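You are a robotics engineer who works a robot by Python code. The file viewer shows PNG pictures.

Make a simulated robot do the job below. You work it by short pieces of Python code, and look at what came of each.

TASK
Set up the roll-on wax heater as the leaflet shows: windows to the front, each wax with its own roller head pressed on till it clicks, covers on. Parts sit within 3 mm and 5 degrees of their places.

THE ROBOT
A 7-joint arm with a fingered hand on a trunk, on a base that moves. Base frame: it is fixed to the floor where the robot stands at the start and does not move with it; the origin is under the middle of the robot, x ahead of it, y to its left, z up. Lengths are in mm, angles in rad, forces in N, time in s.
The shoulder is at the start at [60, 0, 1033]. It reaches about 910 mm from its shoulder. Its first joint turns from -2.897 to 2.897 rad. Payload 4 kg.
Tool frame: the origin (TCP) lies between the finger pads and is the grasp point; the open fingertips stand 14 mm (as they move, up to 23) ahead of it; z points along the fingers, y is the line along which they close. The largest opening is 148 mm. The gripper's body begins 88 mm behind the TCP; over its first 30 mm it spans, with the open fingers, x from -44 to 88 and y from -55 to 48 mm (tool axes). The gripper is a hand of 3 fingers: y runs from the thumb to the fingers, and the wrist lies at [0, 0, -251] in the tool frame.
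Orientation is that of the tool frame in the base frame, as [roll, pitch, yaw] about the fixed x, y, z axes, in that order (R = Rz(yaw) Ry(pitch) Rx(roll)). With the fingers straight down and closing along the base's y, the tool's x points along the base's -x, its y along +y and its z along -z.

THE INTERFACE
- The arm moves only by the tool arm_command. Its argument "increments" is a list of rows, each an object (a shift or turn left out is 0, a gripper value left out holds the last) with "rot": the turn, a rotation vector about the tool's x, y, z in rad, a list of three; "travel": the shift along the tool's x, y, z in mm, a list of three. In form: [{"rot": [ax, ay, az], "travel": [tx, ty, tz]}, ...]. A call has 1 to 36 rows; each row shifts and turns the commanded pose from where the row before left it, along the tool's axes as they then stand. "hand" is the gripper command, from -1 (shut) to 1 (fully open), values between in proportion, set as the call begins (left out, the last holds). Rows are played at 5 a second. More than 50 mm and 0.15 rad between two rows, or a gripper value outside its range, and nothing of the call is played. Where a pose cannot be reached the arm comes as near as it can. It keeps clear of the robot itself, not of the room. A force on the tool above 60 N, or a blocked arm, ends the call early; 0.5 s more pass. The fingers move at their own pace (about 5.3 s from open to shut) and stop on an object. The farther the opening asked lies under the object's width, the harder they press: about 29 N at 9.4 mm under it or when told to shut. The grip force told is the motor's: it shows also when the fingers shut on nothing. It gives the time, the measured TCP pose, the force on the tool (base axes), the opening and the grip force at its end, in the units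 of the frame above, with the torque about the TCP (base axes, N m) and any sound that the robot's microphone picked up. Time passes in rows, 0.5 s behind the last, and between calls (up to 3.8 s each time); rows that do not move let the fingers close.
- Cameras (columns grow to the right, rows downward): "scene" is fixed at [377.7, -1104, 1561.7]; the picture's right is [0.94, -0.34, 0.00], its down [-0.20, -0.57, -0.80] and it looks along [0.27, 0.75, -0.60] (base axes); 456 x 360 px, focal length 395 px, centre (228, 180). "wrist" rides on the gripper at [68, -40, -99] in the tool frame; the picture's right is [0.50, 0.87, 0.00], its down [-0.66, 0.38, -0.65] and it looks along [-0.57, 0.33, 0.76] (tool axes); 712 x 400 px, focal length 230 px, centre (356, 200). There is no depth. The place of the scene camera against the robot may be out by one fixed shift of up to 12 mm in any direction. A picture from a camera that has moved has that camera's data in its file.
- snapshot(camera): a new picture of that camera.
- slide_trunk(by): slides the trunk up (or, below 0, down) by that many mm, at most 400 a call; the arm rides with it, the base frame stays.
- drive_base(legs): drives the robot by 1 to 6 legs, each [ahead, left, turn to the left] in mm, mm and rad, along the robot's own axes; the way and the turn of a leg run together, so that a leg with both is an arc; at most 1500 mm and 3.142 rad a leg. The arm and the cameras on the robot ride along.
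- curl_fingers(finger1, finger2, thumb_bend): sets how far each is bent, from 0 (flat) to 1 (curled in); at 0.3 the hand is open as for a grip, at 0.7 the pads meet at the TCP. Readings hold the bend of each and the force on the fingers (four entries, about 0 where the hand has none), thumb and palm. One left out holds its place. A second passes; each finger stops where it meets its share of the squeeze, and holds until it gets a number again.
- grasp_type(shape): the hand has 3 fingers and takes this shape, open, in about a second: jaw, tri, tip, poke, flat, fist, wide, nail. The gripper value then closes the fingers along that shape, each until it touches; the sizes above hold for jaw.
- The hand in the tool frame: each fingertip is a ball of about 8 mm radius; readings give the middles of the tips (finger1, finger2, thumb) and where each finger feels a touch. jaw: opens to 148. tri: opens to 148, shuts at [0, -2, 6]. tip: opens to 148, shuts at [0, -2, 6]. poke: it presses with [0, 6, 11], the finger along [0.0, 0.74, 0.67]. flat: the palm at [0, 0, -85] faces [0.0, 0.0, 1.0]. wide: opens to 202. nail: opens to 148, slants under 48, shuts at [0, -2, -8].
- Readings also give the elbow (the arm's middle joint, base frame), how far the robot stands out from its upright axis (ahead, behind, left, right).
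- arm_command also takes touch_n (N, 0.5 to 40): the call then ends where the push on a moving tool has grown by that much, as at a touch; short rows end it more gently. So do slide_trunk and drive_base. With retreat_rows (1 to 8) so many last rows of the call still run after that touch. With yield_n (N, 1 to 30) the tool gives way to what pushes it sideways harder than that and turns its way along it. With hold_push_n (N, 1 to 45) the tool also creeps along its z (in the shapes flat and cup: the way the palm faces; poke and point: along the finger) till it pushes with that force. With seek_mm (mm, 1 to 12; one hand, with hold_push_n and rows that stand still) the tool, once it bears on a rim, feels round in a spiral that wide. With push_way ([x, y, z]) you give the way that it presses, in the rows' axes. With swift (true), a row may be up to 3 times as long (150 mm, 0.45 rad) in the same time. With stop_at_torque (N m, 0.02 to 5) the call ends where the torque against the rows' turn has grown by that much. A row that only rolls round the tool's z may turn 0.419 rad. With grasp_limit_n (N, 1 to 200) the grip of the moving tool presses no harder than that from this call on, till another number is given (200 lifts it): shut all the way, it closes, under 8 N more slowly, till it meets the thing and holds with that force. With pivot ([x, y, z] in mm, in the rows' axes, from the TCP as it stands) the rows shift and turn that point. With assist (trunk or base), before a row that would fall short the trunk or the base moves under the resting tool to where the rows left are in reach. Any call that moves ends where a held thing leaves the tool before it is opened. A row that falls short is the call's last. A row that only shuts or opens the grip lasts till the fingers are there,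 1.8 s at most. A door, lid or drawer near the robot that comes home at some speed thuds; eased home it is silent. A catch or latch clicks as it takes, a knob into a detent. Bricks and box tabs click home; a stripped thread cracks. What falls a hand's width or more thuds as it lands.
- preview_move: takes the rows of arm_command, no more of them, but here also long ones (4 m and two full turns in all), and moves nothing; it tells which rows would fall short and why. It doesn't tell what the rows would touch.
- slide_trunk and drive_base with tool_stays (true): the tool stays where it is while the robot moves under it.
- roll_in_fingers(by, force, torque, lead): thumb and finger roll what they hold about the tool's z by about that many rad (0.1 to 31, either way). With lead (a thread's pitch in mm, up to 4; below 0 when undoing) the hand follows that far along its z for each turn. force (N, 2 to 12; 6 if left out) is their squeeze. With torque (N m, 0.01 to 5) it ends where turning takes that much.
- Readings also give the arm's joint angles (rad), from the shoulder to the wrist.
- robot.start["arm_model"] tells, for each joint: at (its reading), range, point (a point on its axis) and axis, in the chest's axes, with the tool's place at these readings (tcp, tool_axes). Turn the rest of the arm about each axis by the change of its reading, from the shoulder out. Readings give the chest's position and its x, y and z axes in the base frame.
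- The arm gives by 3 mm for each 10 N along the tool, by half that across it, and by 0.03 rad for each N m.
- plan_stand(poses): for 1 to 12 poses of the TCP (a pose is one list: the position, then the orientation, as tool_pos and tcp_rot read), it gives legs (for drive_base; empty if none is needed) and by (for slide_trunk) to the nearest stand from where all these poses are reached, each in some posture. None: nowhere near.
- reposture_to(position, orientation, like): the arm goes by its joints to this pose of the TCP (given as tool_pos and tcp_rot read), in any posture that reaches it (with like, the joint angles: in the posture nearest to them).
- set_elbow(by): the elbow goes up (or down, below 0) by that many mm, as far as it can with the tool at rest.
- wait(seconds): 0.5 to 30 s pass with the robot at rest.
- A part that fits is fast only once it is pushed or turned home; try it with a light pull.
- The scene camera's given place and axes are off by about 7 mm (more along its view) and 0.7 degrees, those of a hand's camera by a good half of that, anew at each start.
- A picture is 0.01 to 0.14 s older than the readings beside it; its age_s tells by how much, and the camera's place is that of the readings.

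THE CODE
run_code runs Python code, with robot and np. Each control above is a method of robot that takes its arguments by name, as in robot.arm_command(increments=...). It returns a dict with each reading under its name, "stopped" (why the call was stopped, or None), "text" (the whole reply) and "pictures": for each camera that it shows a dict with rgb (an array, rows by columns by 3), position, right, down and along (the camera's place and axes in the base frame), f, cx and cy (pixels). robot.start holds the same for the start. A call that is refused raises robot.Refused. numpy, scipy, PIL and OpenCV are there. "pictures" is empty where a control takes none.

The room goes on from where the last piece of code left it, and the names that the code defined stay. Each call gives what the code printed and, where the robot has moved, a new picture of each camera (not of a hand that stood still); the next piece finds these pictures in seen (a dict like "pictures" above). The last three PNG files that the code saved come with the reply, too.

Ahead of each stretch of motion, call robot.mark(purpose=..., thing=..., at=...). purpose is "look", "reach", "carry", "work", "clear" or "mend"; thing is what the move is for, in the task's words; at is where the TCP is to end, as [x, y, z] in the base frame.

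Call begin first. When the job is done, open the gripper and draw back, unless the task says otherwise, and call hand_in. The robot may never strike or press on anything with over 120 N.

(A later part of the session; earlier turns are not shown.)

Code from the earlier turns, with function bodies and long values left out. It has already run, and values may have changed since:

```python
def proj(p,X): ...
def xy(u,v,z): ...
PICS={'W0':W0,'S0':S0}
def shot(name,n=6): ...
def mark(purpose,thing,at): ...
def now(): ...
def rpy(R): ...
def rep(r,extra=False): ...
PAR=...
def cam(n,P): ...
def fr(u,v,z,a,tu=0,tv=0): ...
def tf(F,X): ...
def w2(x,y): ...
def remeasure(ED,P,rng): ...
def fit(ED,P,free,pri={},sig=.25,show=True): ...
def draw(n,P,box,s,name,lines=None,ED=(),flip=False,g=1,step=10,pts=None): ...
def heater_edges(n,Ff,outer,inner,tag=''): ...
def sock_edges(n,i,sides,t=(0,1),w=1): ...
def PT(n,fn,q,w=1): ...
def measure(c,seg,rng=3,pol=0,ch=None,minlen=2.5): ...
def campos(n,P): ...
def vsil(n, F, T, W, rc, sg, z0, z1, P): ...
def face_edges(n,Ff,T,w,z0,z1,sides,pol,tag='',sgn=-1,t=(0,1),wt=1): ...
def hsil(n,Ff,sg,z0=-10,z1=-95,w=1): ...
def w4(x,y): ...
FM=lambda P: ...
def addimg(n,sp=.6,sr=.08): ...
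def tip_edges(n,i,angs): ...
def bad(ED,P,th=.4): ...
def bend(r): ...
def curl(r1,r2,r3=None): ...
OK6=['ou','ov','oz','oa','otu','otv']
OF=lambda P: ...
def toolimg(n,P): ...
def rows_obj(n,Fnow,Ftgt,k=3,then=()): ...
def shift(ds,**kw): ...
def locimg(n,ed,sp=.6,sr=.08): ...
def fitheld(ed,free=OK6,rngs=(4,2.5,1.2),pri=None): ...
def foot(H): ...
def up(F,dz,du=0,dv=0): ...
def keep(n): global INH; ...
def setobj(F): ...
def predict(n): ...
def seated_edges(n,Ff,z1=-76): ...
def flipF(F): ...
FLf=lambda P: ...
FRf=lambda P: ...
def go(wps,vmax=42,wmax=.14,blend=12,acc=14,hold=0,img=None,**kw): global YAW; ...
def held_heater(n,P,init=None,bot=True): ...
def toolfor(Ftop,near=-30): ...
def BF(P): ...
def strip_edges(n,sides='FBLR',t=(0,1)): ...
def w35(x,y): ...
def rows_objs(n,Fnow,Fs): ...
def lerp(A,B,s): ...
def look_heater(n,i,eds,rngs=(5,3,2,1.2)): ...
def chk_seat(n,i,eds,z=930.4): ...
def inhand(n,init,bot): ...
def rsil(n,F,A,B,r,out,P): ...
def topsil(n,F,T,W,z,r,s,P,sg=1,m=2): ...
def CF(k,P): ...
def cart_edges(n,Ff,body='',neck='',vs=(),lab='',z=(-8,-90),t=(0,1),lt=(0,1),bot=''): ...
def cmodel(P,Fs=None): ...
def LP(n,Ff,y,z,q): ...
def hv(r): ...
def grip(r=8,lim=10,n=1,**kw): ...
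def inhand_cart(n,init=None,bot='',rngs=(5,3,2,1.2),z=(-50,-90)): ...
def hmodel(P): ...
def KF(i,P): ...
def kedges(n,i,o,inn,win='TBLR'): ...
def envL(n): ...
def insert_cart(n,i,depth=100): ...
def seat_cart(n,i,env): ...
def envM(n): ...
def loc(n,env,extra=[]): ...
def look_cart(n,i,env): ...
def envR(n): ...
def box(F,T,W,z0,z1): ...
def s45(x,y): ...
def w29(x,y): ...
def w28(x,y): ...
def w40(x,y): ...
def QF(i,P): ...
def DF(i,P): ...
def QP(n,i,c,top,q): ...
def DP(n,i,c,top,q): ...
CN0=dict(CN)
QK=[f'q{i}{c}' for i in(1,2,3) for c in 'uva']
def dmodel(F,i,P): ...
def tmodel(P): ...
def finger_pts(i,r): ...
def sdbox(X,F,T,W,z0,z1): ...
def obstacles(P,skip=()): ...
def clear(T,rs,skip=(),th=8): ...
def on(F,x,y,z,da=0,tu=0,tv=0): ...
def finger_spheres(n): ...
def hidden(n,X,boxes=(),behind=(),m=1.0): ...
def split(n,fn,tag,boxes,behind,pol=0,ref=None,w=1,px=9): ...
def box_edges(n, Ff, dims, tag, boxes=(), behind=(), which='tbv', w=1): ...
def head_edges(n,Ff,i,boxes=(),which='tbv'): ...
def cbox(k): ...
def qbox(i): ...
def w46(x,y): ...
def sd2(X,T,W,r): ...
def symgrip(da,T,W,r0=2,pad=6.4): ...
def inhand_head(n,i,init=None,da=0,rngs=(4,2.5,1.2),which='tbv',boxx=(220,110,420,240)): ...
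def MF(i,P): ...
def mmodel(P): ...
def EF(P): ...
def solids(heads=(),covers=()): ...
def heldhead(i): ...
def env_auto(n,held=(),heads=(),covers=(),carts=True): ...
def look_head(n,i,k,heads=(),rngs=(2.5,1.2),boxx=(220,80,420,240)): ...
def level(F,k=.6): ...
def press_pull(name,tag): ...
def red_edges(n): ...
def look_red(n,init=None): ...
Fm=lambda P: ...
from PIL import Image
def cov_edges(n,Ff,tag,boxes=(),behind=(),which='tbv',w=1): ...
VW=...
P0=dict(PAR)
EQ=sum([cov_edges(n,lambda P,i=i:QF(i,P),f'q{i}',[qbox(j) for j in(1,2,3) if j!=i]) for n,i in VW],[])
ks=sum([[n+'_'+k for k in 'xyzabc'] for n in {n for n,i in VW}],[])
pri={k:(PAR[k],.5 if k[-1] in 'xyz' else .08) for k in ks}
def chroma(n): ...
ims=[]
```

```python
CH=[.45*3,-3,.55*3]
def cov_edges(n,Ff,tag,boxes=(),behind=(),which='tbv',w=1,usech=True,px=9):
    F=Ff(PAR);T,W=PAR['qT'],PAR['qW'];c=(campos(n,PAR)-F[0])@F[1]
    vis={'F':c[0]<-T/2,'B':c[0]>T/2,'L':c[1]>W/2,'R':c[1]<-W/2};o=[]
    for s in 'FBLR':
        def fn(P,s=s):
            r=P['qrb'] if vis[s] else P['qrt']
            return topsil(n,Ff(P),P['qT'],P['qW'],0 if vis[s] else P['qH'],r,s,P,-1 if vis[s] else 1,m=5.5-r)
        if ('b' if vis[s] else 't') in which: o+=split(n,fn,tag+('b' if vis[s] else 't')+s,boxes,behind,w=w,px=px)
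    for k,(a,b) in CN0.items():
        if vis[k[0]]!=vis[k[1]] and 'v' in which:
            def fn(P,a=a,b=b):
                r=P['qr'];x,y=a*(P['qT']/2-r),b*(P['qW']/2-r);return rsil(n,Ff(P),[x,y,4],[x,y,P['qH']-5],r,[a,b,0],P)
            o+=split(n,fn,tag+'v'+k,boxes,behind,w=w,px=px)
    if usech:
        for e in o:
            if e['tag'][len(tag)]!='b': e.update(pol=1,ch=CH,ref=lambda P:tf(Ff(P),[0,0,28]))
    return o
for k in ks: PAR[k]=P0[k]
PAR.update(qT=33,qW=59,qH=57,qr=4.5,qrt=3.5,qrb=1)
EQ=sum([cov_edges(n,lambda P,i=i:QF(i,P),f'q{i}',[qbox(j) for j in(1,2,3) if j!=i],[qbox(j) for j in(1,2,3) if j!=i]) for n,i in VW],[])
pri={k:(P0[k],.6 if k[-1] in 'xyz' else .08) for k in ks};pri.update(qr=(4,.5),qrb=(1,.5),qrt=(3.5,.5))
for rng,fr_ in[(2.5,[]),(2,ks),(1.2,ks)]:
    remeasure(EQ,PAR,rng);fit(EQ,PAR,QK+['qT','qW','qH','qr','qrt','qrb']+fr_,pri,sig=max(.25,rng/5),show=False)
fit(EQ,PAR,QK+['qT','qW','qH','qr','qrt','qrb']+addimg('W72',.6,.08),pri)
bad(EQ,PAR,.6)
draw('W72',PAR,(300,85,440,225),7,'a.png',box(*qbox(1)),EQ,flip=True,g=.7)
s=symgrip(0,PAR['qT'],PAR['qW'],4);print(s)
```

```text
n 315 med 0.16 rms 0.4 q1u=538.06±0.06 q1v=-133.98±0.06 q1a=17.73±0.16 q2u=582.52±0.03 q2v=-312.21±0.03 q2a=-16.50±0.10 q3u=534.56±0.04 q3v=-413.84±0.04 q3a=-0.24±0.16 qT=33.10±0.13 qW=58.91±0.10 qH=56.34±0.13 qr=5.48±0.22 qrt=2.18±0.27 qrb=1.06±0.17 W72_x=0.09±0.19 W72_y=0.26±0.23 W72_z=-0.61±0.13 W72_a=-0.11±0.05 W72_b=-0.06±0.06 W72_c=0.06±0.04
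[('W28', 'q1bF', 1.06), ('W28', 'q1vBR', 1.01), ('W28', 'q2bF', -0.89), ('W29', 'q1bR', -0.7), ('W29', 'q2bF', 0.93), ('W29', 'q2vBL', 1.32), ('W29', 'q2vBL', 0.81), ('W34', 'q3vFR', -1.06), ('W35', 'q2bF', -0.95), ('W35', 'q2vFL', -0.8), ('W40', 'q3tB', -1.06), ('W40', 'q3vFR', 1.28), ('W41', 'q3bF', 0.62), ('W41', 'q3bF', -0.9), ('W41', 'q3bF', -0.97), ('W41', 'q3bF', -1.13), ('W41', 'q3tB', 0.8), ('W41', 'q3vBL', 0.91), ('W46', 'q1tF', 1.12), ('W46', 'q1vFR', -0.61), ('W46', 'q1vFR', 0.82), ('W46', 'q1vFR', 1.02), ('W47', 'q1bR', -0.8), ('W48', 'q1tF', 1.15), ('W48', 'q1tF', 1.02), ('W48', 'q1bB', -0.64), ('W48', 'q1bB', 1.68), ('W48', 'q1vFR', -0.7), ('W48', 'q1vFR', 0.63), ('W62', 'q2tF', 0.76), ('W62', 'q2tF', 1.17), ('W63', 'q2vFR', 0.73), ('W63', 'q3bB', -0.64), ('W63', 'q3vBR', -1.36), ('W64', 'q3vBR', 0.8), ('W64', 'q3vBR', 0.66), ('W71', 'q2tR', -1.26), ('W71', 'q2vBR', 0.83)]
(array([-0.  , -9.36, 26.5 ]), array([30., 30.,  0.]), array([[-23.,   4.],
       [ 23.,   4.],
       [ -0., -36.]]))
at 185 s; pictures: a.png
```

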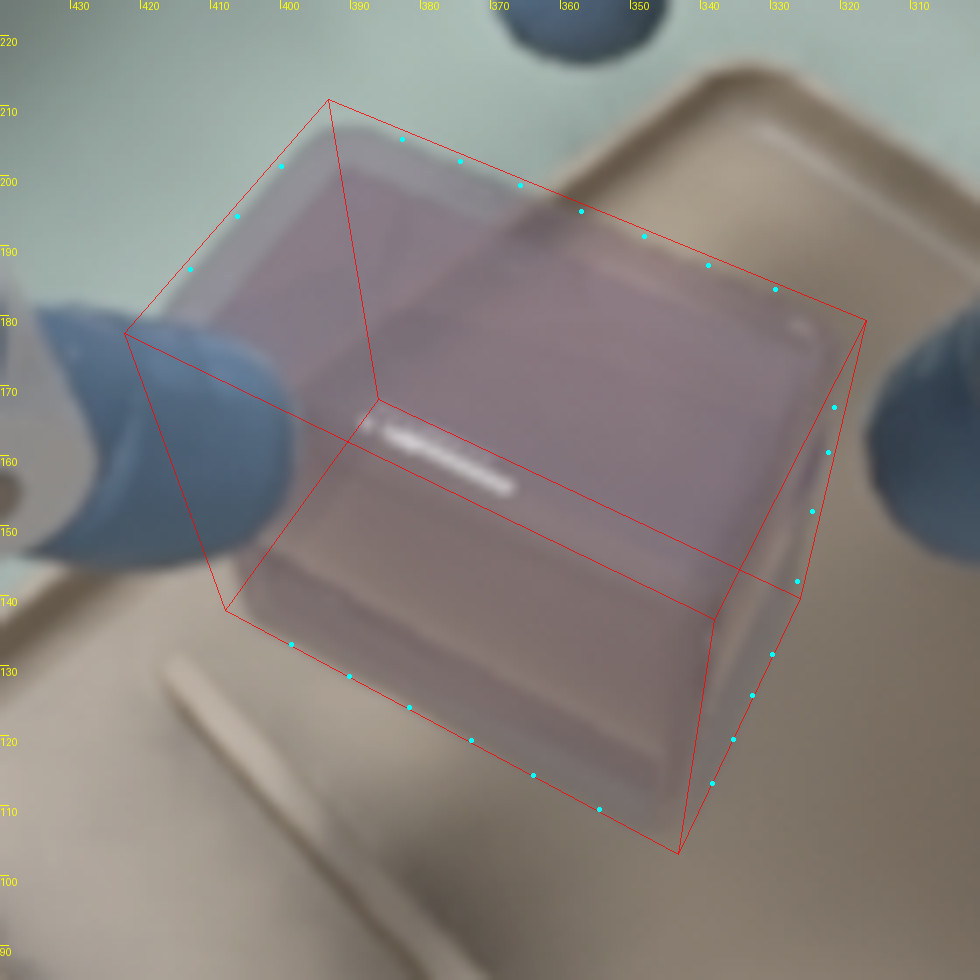

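```python
GY=-9.4;GZ=46
T=on(QF(1,PAR),0,GY,GZ);print(T,clear(T,(34,34,34),['d1','d2','d3','r1','r2','r3'],12))
mark('reach','first cover',xy(*T[:3]))
r=go([T],vmax=14,acc=6,img='W72')
shot('W73');addimg('W73',1,.12)
ed=cov_edges('W73',lambda P:QF(1,P),'q');loc('W73',lambda n:ed)
p,R=toolimg('W73',PAR);F=QF(1,PAR);print((p-F[0])@F[1],rpy(R))
draw('W73',PAR,(290,100,450,260),6,'a.png',box(*qbox(1)),ed,flip=True,g=.7)
```

```text
[540.9192309257079, -142.93738397010046, 851.0926978509542, 17.73174247054891, 0, 0] {'f0-q1': 4.9, 'f1-q1': 4.9, 'f2-q1': 5.9}
t 186.4 uvz [ 541.8  -142.78  853.28] rpy [ 0.33 -0.16 17.75] F [ 1.06  0.2  -0.4 ] T [-0.02  0.01 -0.01] op 43.6 g 0.1 stop None
    {"joints allow a turn about the tool's z of": [6.109, -1.92]}
    bend [0.56, 0.56, 0.56] ff [0.0, 0.0, 0.1, 0.1, 0.0, 0.1] tips [[29.0, 17.2, 6.1], [-29.6, 16.6, 6.3], [-0.6, -34.7, 6.1]] r [33.72 33.94 34.71] q [0.239, 0.703, 0.005, 2.033, 0.014, 0.401, -2.124] elbow [ 382.66 -111.54 1389.  ] trunk [-589.0, 1.0]
n 24 med 0.1 rms 0.2 W73_x=-0.04±0.27 W73_y=0.33±0.28 W73_z=-1.10±0.17 W73_a=-0.09±0.10 W73_b=-0.04±0.10 W73_c=0.02±0.11
[('W73', 'qtB', 0.53)]
[ 0.95 -9.34 47.03] [ 0.24 -0.19 17.77]
at 186 s; pictures: scene, wrist, a.png
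```

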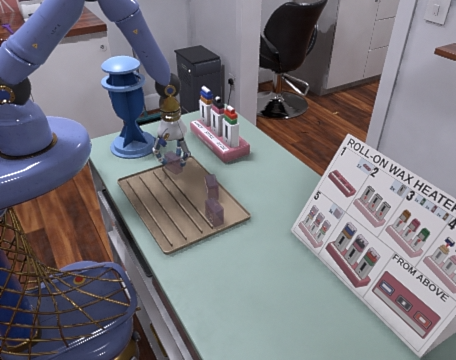

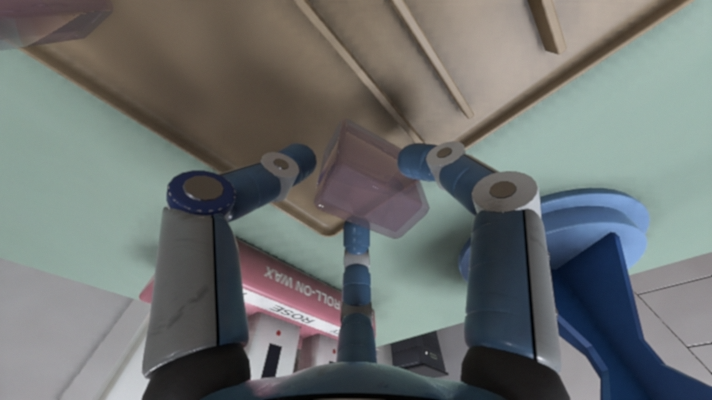

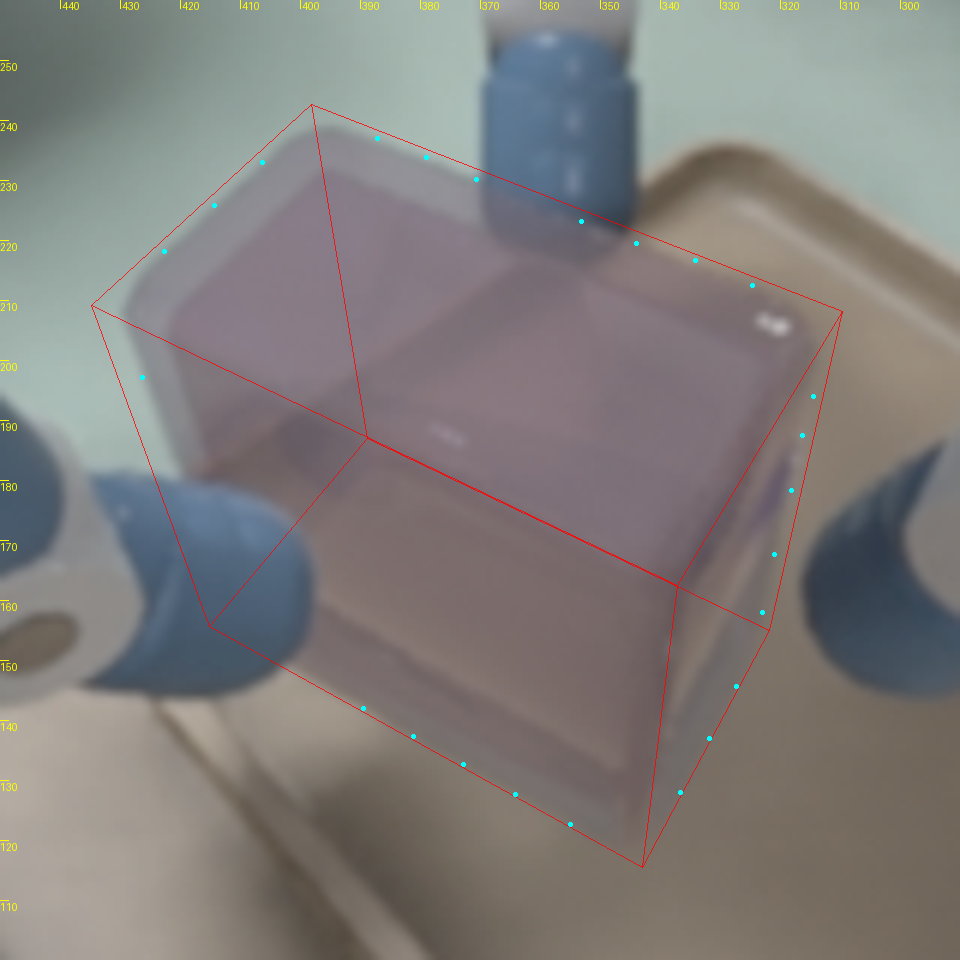

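```python
r=grip(8,8)
def look_cov(n,init=None,boxes=(),behind=(),sg=(2,2,1.5,3,2,2),rngs=(3,2,1.2),which='tbv'):
    if n not in PICS: shot(n)
    addimg(n,1,.12)
    if init is not None: setobj(init)
    else: predict(n)
    pri={k:(PAR[k],s) for k,s in zip(OK6,sg)}
    ed=cov_edges(n,OF,'q',boxes,behind,which);fitheld(ed,rngs=rngs,pri=pri);keep(n)
    print('inhand',toolfor(fr(0,0,0,0),0))
    draw(n,PAR,(290,90,450,260),6,'a.png',box(OF(PAR),PAR['qT'],PAR['qW'],0,PAR['qH']),ed,flip=True,g=.8)
    return ed
if r['grip_force']<4: r=grip(8,8)
ed=look_cov('W74',QF(1,PAR))
```

```text
t 187.8 uvz [ 541.72 -142.78  853.29] rpy [ 0.32 -0.16 17.74] F [ 0.37 -0.18 -0.6 ] T [0.   0.   0.02] op 35.8 g 8.2 stop None
    {'mean force': [-0.16, -0.25, 0.06], 'touch': [[15.7, 11.8, 5.2], [-17.1, 13.1, 5.7], [-0.2, -18.9, 4.9]], "joints allow a turn about the tool's z of": [6.109, -1.92]}
    bend [0.61, 0.61, 0.6] ff [6.4, 6.1, 0.0, 0.0, 6.7, 0.0] tips [[22.2, 12.7, 5.9], [-21.9, 13.5, 5.8], [-0.9, -24.2, 4.8]] r [25.58 25.73 24.22] q [0.239, 0.703, 0.005, 2.035, 0.014, 0.401, -2.122] elbow [ 382.66 -111.54 1389.  ] trunk [-589.0, 1.0]
n 19 med 0.15 rms 0.22 ou=538.94±0.14 ov=-132.80±0.14 oz=807.04±0.35 oa=17.01±0.43 otu=-0.20±0.62 otv=-0.55±0.27
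[('W74', 'qbF', 0.47), ('W74', 'qbR', 0.43)]
inhand [  0.12 -10.64  46.18   0.73   0.62   0.21]
at 188 s; pictures: scene, wrist, a.png
```

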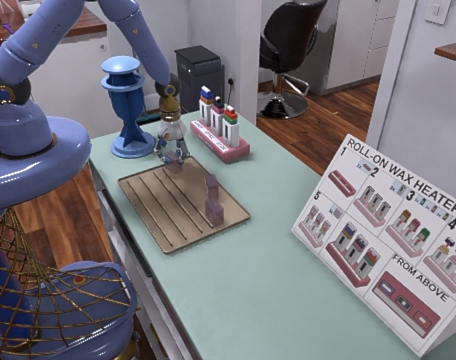

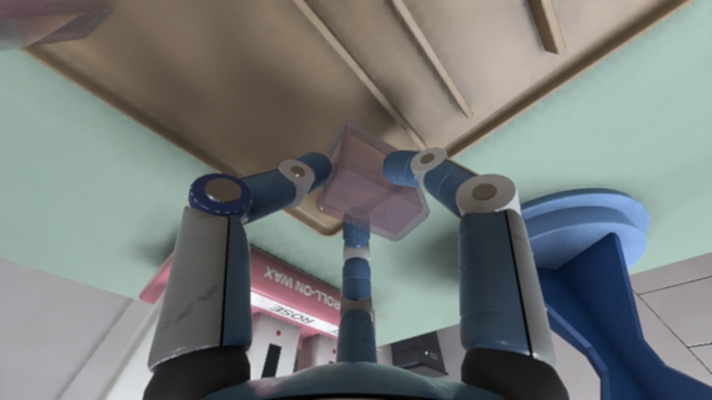

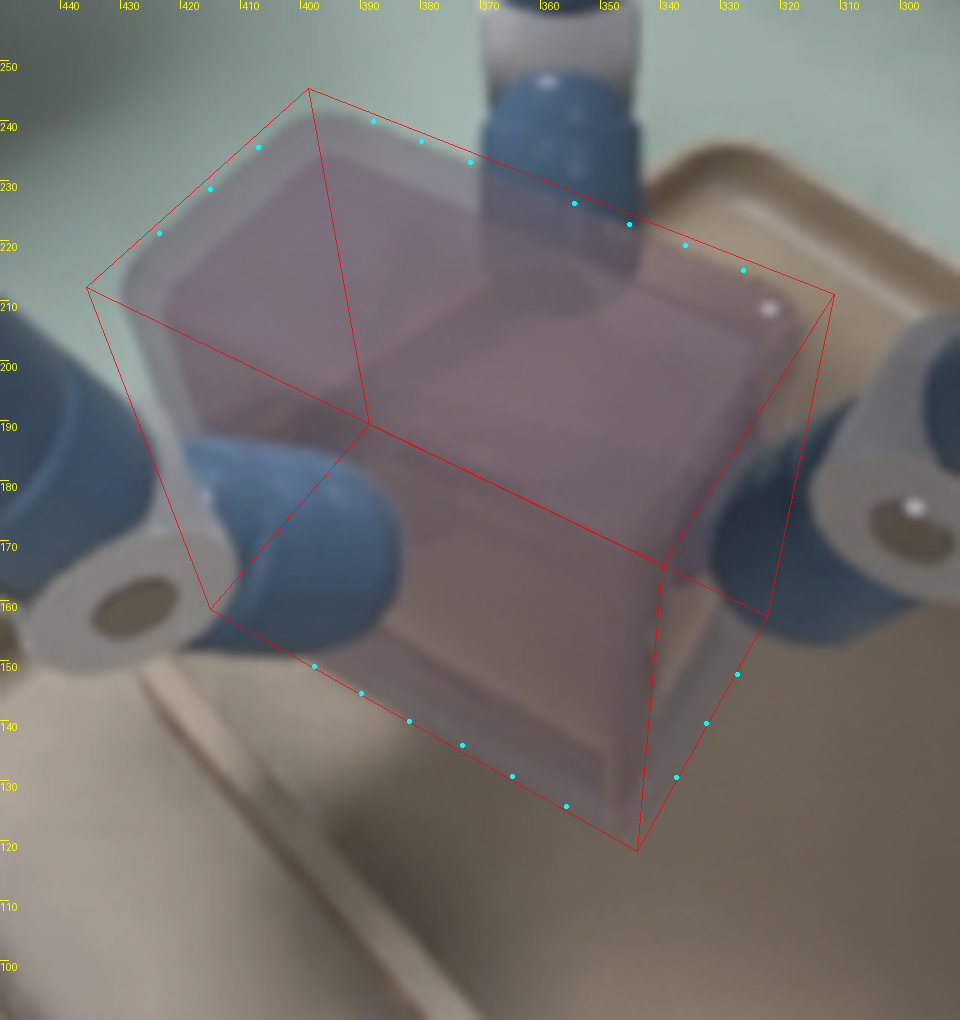

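```python
def carry_cov(i,name,mid):
    T=toolfor(up(KF(i,PAR),58),0);print(T)
    mark('carry',name,xy(*toolfor(KF(i,PAR),0)[:3]))
    p,R=now();e=rpy(R)
    return go([(p[0],p[1],p[2]+70,e[2],e[0],e[1]),mid,(T[0]-6,T[1]-4,T[2]+24,*T[3:]),tuple(T)],blend=10)
r=carry_cov(1,'first cover',(660,-85,1056,7))
HEADS=(1,0,-1)
def stat(cov): return [v for k,v in solids(HEADS,cov).items() if k[0] in 'dr' or k[0]=='q']
ed=look_cov('W75')
Image.fromarray(PICS['W75']['rgb']).rotate(180).resize((1424,800)).save('b.png')
```

```text
[ 752.35   15.59 1034.3     1.03    0.62    0.21]
t 191.0 uvz [ 753.12   13.72 1035.98] rpy [0.63 0.15 1.44] F [-0.25  0.25 -0.7 ] T [-0.    0.03 -0.02] op 36.2 g 8.6 stop None
    {'touch': [[17.5, 12.0, 6.5], [-15.5, 12.7, 5.4], [-0.3, -19.4, 5.1]], "joints allow a turn about the tool's z of": [4.887, -1.745]}
    bend [0.61, 0.61, 0.6] ff [6.7, 6.4, 0.0, 0.0, 6.6, 0.1] tips [[21.8, 12.0, 5.9], [-22.0, 13.0, 4.8], [-0.9, -24.2, 4.8]] r [24.88 25.55 24.22] q [-0.117, 0.913, -0.035, 0.913, 0.042, 1.319, -1.506] elbow [ 431.56  -19.95 1332.  ] trunk [-589.0, 1.0]
n 16 med 0.16 rms 0.31 ou=750.68±0.17 ov=24.80±0.14 oz=990.25±0.40 oa=3.85±0.51 otu=1.10±0.67 otv=2.34±0.55
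[('W75', 'qbF', 0.63), ('W75', 'qbF', -0.65), ('W75', 'qtL', -0.41), ('W75', 'qbR', 0.46)]
inhand [ -0.12 -10.22  45.99  -2.4   -0.61  -2.15]
at 191 s; pictures: scene, wrist, a.png, b.png
```

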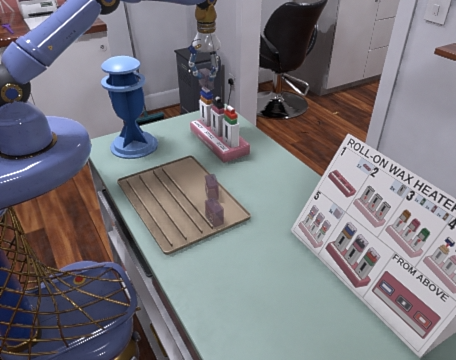

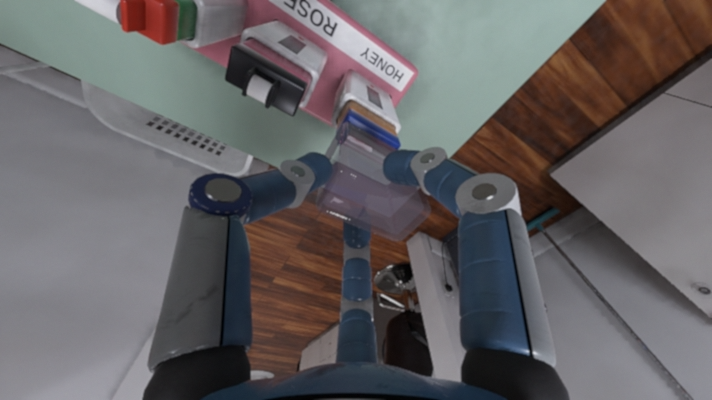

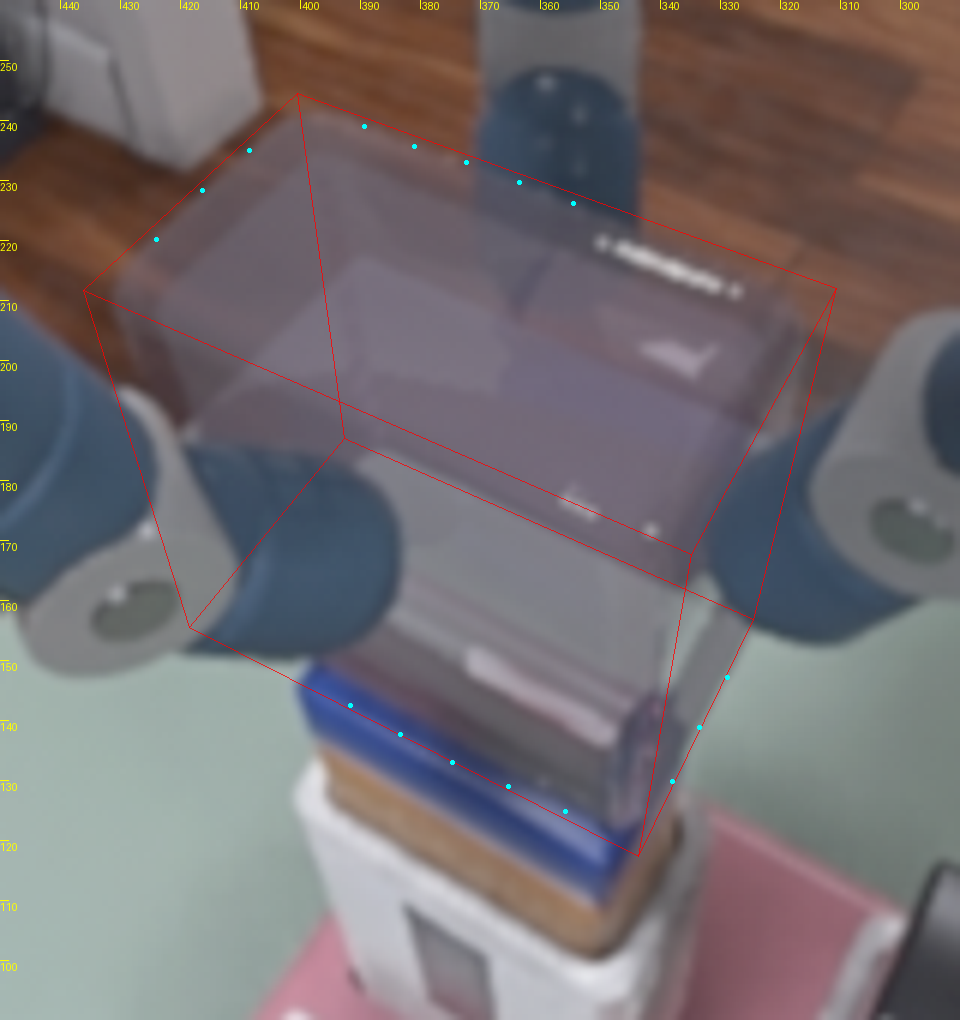

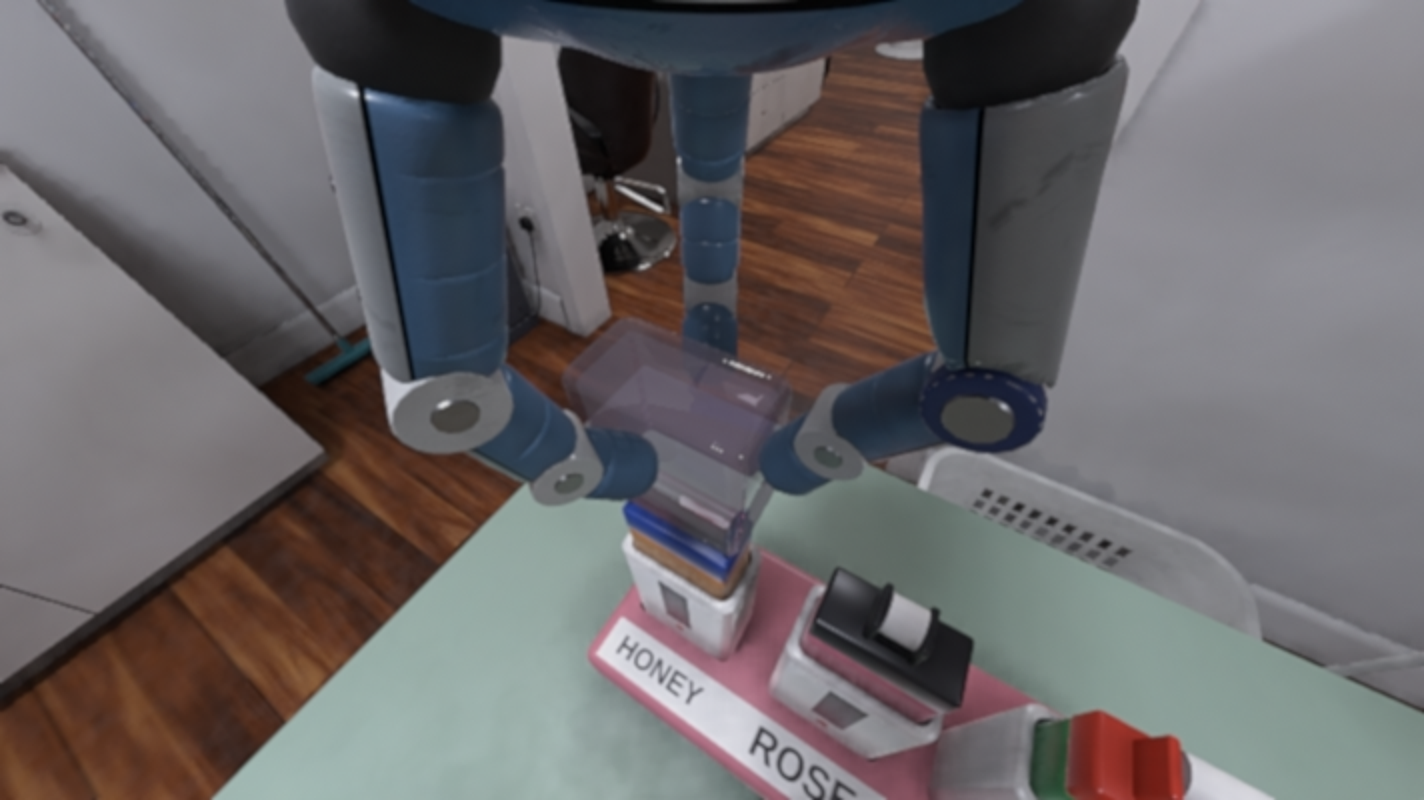

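```python
ed74=look_cov('W74',QF(1,PAR));INH74=INH
def heldcov(): return [(OF(PAR),33,59,0,56.5)]
def where_cov(n,i,cov,edref=None):
    if n not in PICS: shot(n)
    addimg(n,1,.12);predict(n)
    ed=loc(n,lambda n:env_auto(n,heldcov(),HEADS,cov));predict(n)
    F=OF(PAR);M=MF(i,PAR);K=KF(i,PAR)
    print('cover',[round(PAR[k],2) for k in OK6],'cart',M[0],round(PAR[f'm{i}a'],2),'heater',K[0])
    ee=[dict(e,n=n) for e in (edref or [])]
    draw(n,PAR,(290,60,450,260),5,'a.png',box(F,PAR['qT'],PAR['qW'],0,PAR['qH']),ee,flip=True,g=.8)
    draw(n,PAR,(110,0,430,160),5,'b.png',sum([box(MF(j,PAR),PAR['dT'],PAR['dW'],0,PAR['dH']) for j in(1,0,-1)],[]),ed,flip=True,g=.8)
    return ed
ed=where_cov('W75',1,(),ed74)
def cmpimg(a,b,bx=(290,90,450,260),f='c.png'):
    ims=[np.clip((chroma(n)[bx[1]:bx[3],bx[0]:bx[2]][::-1,::-1]+.1)/.3*255,0,255) for n in(a,b)]
    Image.fromarray(np.hstack(ims).astype(np.uint8)).resize(((bx[2]-bx[0])*10,(bx[3]-bx[1])*5),Image.BICUBIC).save(f)
cmpimg('W74','W75')
```

```text
n 19 med 0.15 rms 0.22 ou=538.94±0.14 ov=-132.80±0.14 oz=807.04±0.35 oa=17.01±0.43 otu=-0.20±0.62 otv=-0.55±0.27
[('W74', 'qbF', 0.47), ('W74', 'qbR', 0.43)]
inhand [  0.12 -10.64  46.18   0.73   0.62   0.21]
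n 96 med 0.09 rms 0.18 W75_x=-0.06±0.32 W75_y=1.22±0.42 W75_z=0.45±0.29 W75_a=-0.00±0.09 W75_b=0.15±0.07 W75_c=-0.09±0.06
[]
cover [752.56, 25.47, 990.07, 0.62, 0.01, 0.09] cart [751.9  26.3 948.9] 0.0 heater [752.17  26.22 930.12]
at 191 s; pictures: a.png, b.png, c.png
```

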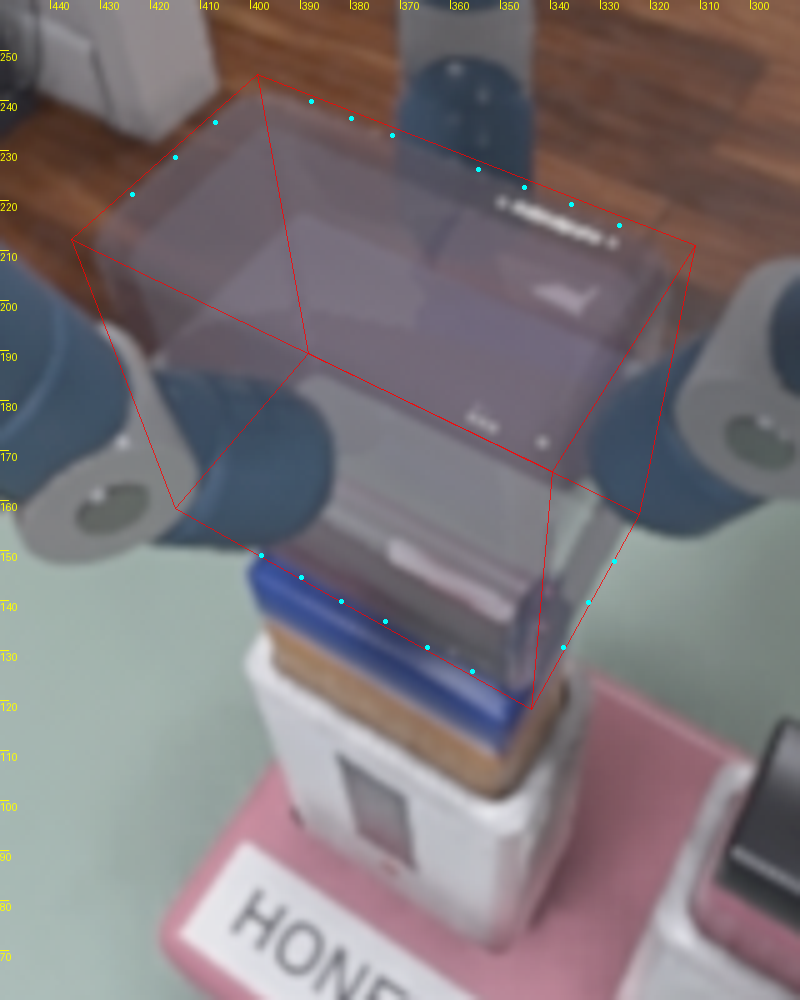

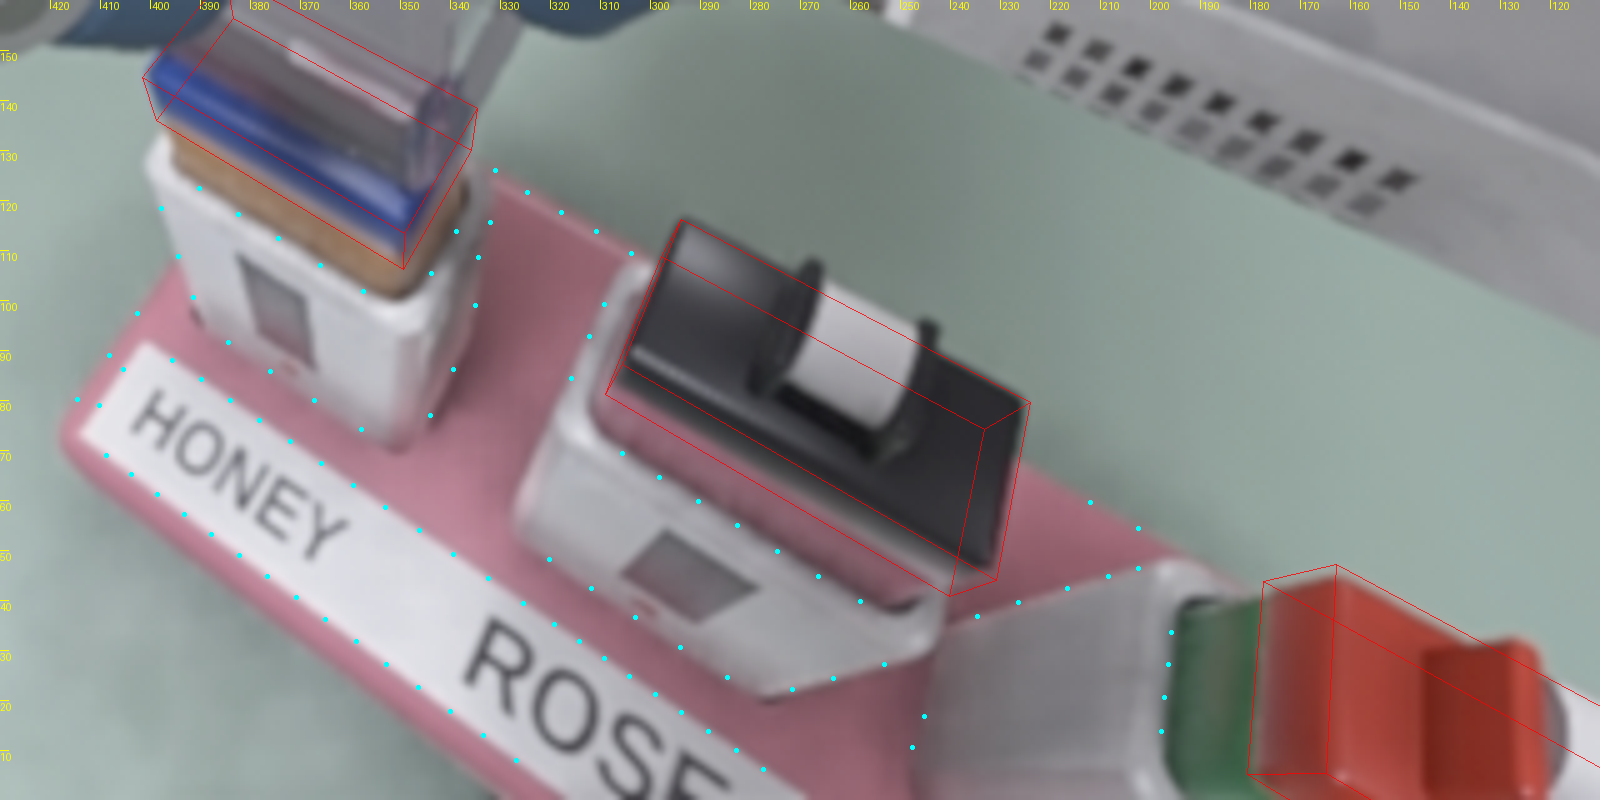

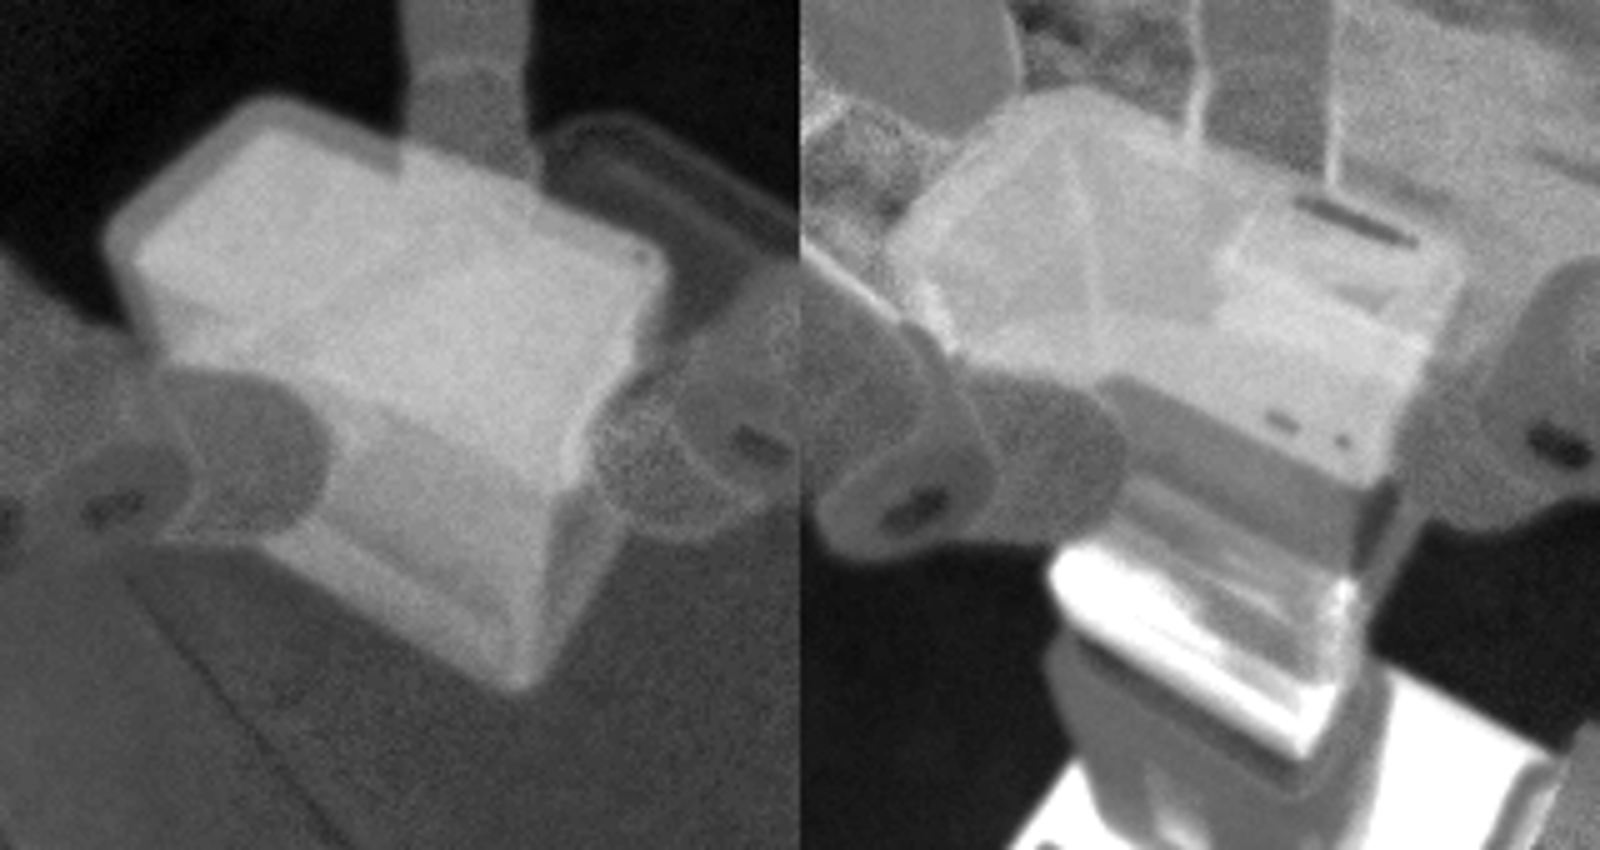

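```python
def CT(i,dz=0):
    M=MF(i,PAR);K=KF(i,PAR);F=lerp(M,K,.5);return np.array([F[0][0],F[0][1],K[0][2]+dz]),F[1]
predict('W75');F0=OF(PAR);F1=CT(1,38)
rep(robot.arm_command(increments=rows_objs('W75',F0,[lerp(F0,F1,s) for s in(.15,.37,.6,.8,.93)]+[F1]),touch_n=3),True)
ed=where_cov('W76',1,(),ed74);cmpimg('W74','W76')
```

```text
t 192.7 uvz [ 751.     16.72 1013.38] rpy [0.65 0.16 0.84] F [ 0.78 -0.67 -0.5 ] T [-0.02 -0.01  0.02] op 35.9 g 8.5 stop None
    {'touch': [[15.5, 13.7, 7.0], [-16.7, 12.5, 6.4], [0.4, -18.2, 4.8]], "joints allow a turn about the tool's z of": [4.887, -1.745]}
    bend [0.61, 0.6, 0.6] ff [6.4, 5.8, 0.1, 0.1, 6.0, 0.0] tips [[21.5, 13.2, 6.2], [-22.0, 12.7, 6.0], [-0.9, -24.2, 4.8]] r [25.23 25.4  24.22] q [-0.119, 0.925, -0.033, 0.962, 0.042, 1.258, -1.496] elbow [ 434.91  -21.03 1326.5 ] trunk [-589.0, 1.0]
n 102 med 0.09 rms 0.2 W76_x=0.62±0.28 W76_y=-0.02±0.37 W76_z=-0.07±0.25 W76_a=-0.02±0.08 W76_b=0.17±0.06 W76_c=-0.05±0.05
[('W76', 'c1vFL', -0.61), ('W76', 'k0iF', -0.54), ('W76', 'k0iF', -0.6)]
cover [751.14, 27.27, 966.91, 0.06, 0.02, 0.12] cart [751.9  26.3 948.9] 0.0 heater [752.17  26.22 930.12]
at 193 s; pictures: scene, wrist, a.png, b.png, c.png
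```

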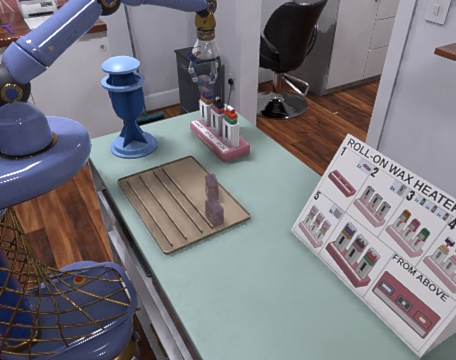

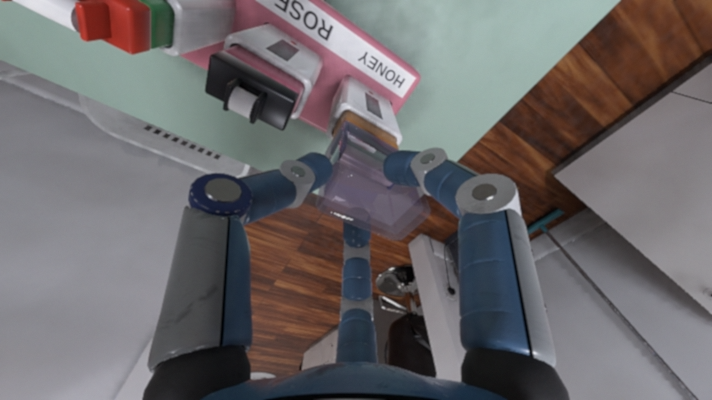

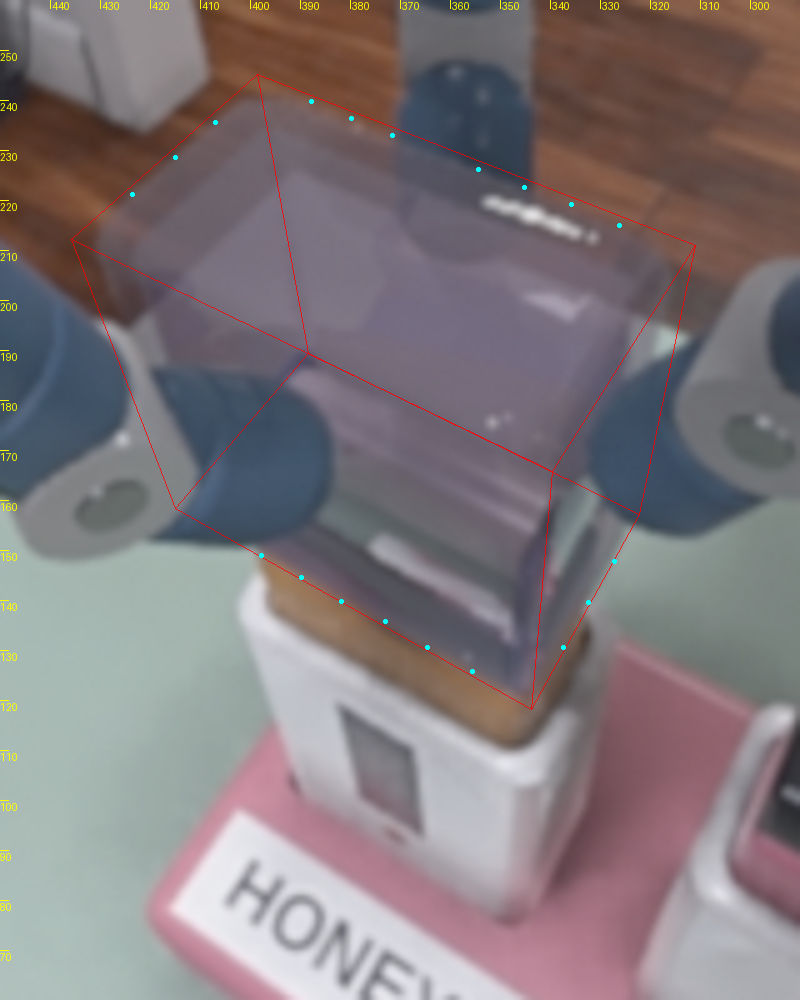

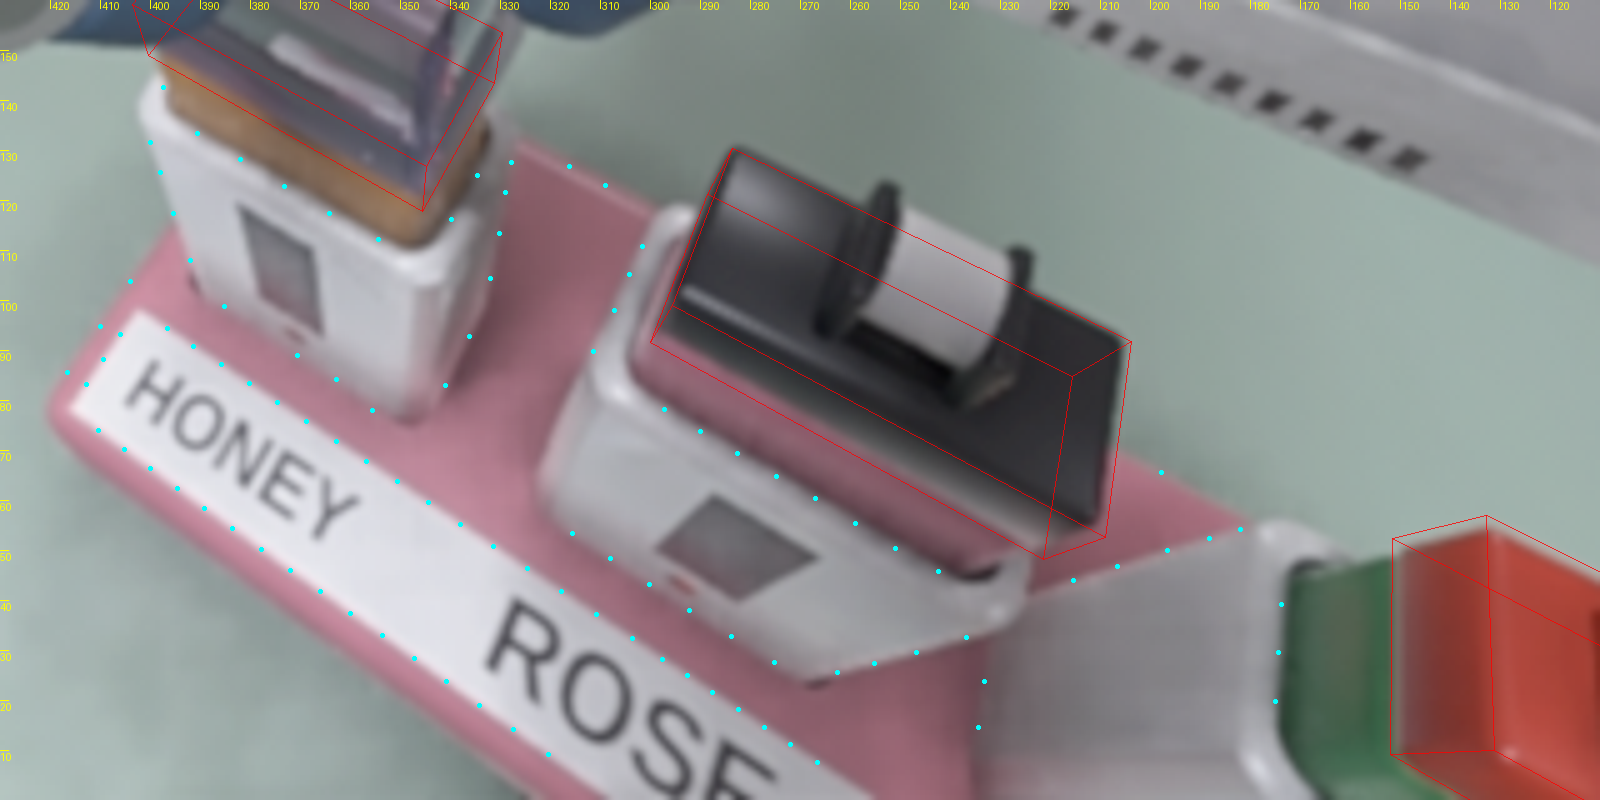

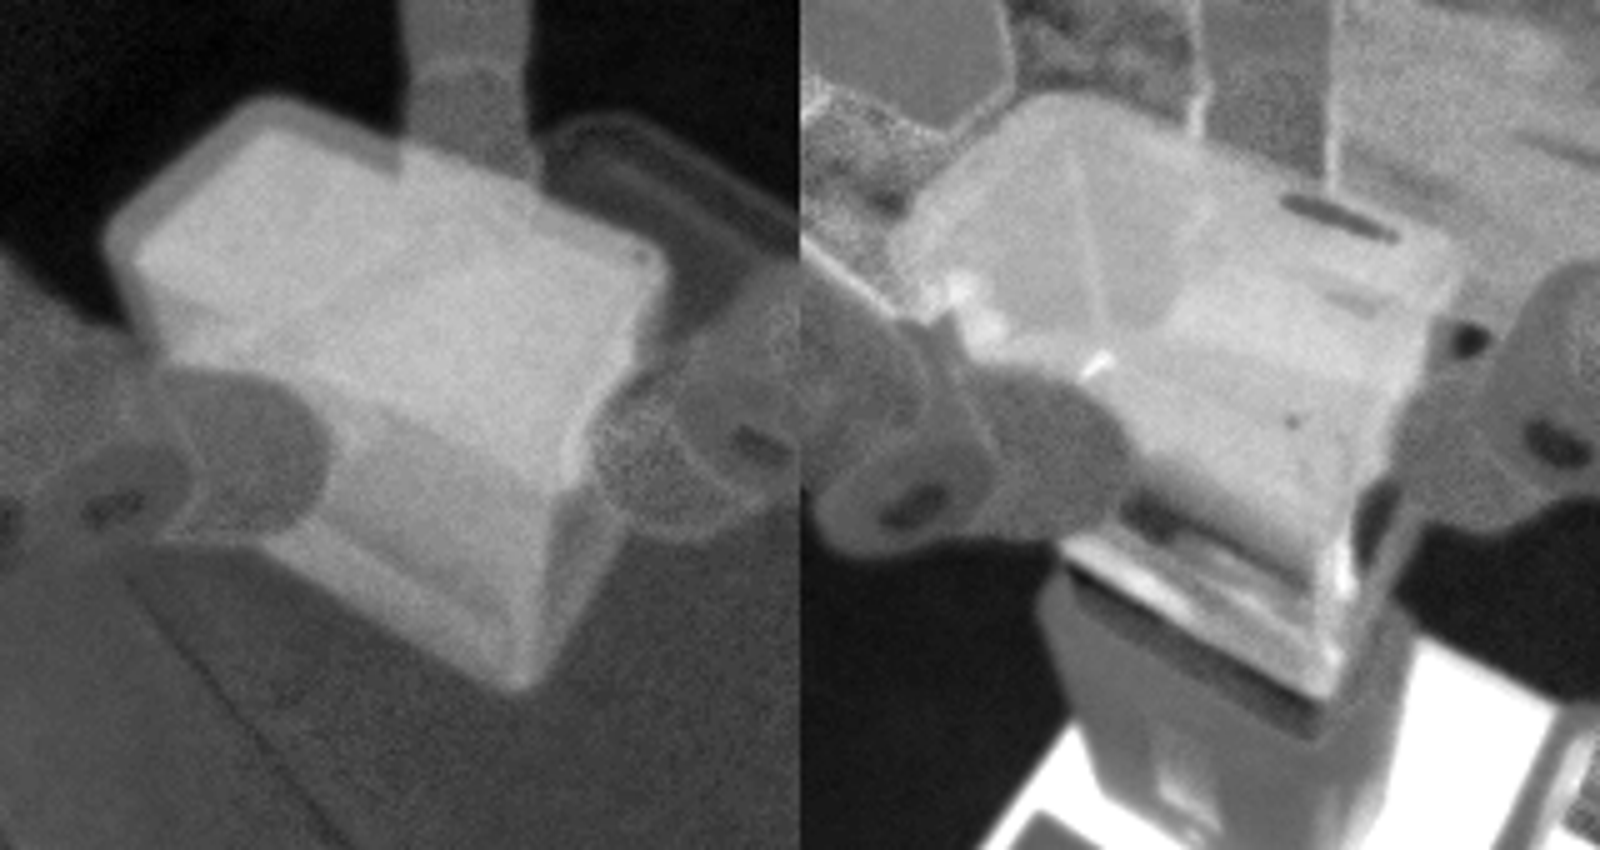

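```python
r=shift([(.7,-.8,-.3),(0,0,-1.5),(0,0,-2),(0,0,-2)]+[(0,0,-3)]*9+[(0,0,-1.5)]*5,touch_n=3)
ed=where_cov('W77',1,(),ed74);cmpimg('W74','W77')
```

```text
t 196.5 uvz [752.04  17.72 978.58] rpy [0.67 0.16 0.81] F [ 0.   -0.51  1.3 ] T [-0.02 -0.05  0.  ] op 34.6 g 7.6 stop stopped in row 16: the force on the tool changed by as much as was asked; the commanded pose now lies on the row's line, as far along as the tool got
    {'touch': [[16.0, 12.4, 5.6], [-17.4, 12.9, 6.2], [0.3, -19.8, 6.2]], "joints allow a turn about the tool's z of": [4.887, -1.745], 'stopped in row 16': "the force on the tool changed by as much as was asked; the commanded pose now lies on the row's line, as far along as the tool got"}
    bend [0.61, 0.61, 0.61] ff [7.1, 6.4, 0.1, 0.1, 6.4, 0.1] tips [[22.0, 11.9, 5.0], [-22.0, 12.7, 6.0], [-0.8, -24.1, 5.9]] r [25.01 25.4  24.11] q [-0.119, 0.96, -0.03, 0.998, 0.04, 1.183, -1.494] elbow [ 435.11  -20.56 1316.6 ] trunk [-590.0, 0.0]
n 105 med 0.07 rms 0.17 W77_x=0.53±0.23 W77_y=-0.78±0.31 W77_z=-0.37±0.17 W77_a=-0.02±0.08 W77_b=0.22±0.06 W77_c=0.07±0.05
[('W77', 'c-1vBL', 0.69), ('W77', 'k0iF', -0.5), ('W77', 'k0iF', -0.54)]
cover [751.86, 27.66, 931.77, 0.16, 0.03, 0.17] cart [751.9  26.3 948.9] 0.0 heater [752.17  26.22 930.12]
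at 196 s; pictures: scene, wrist, a.png, b.png, c.png
```

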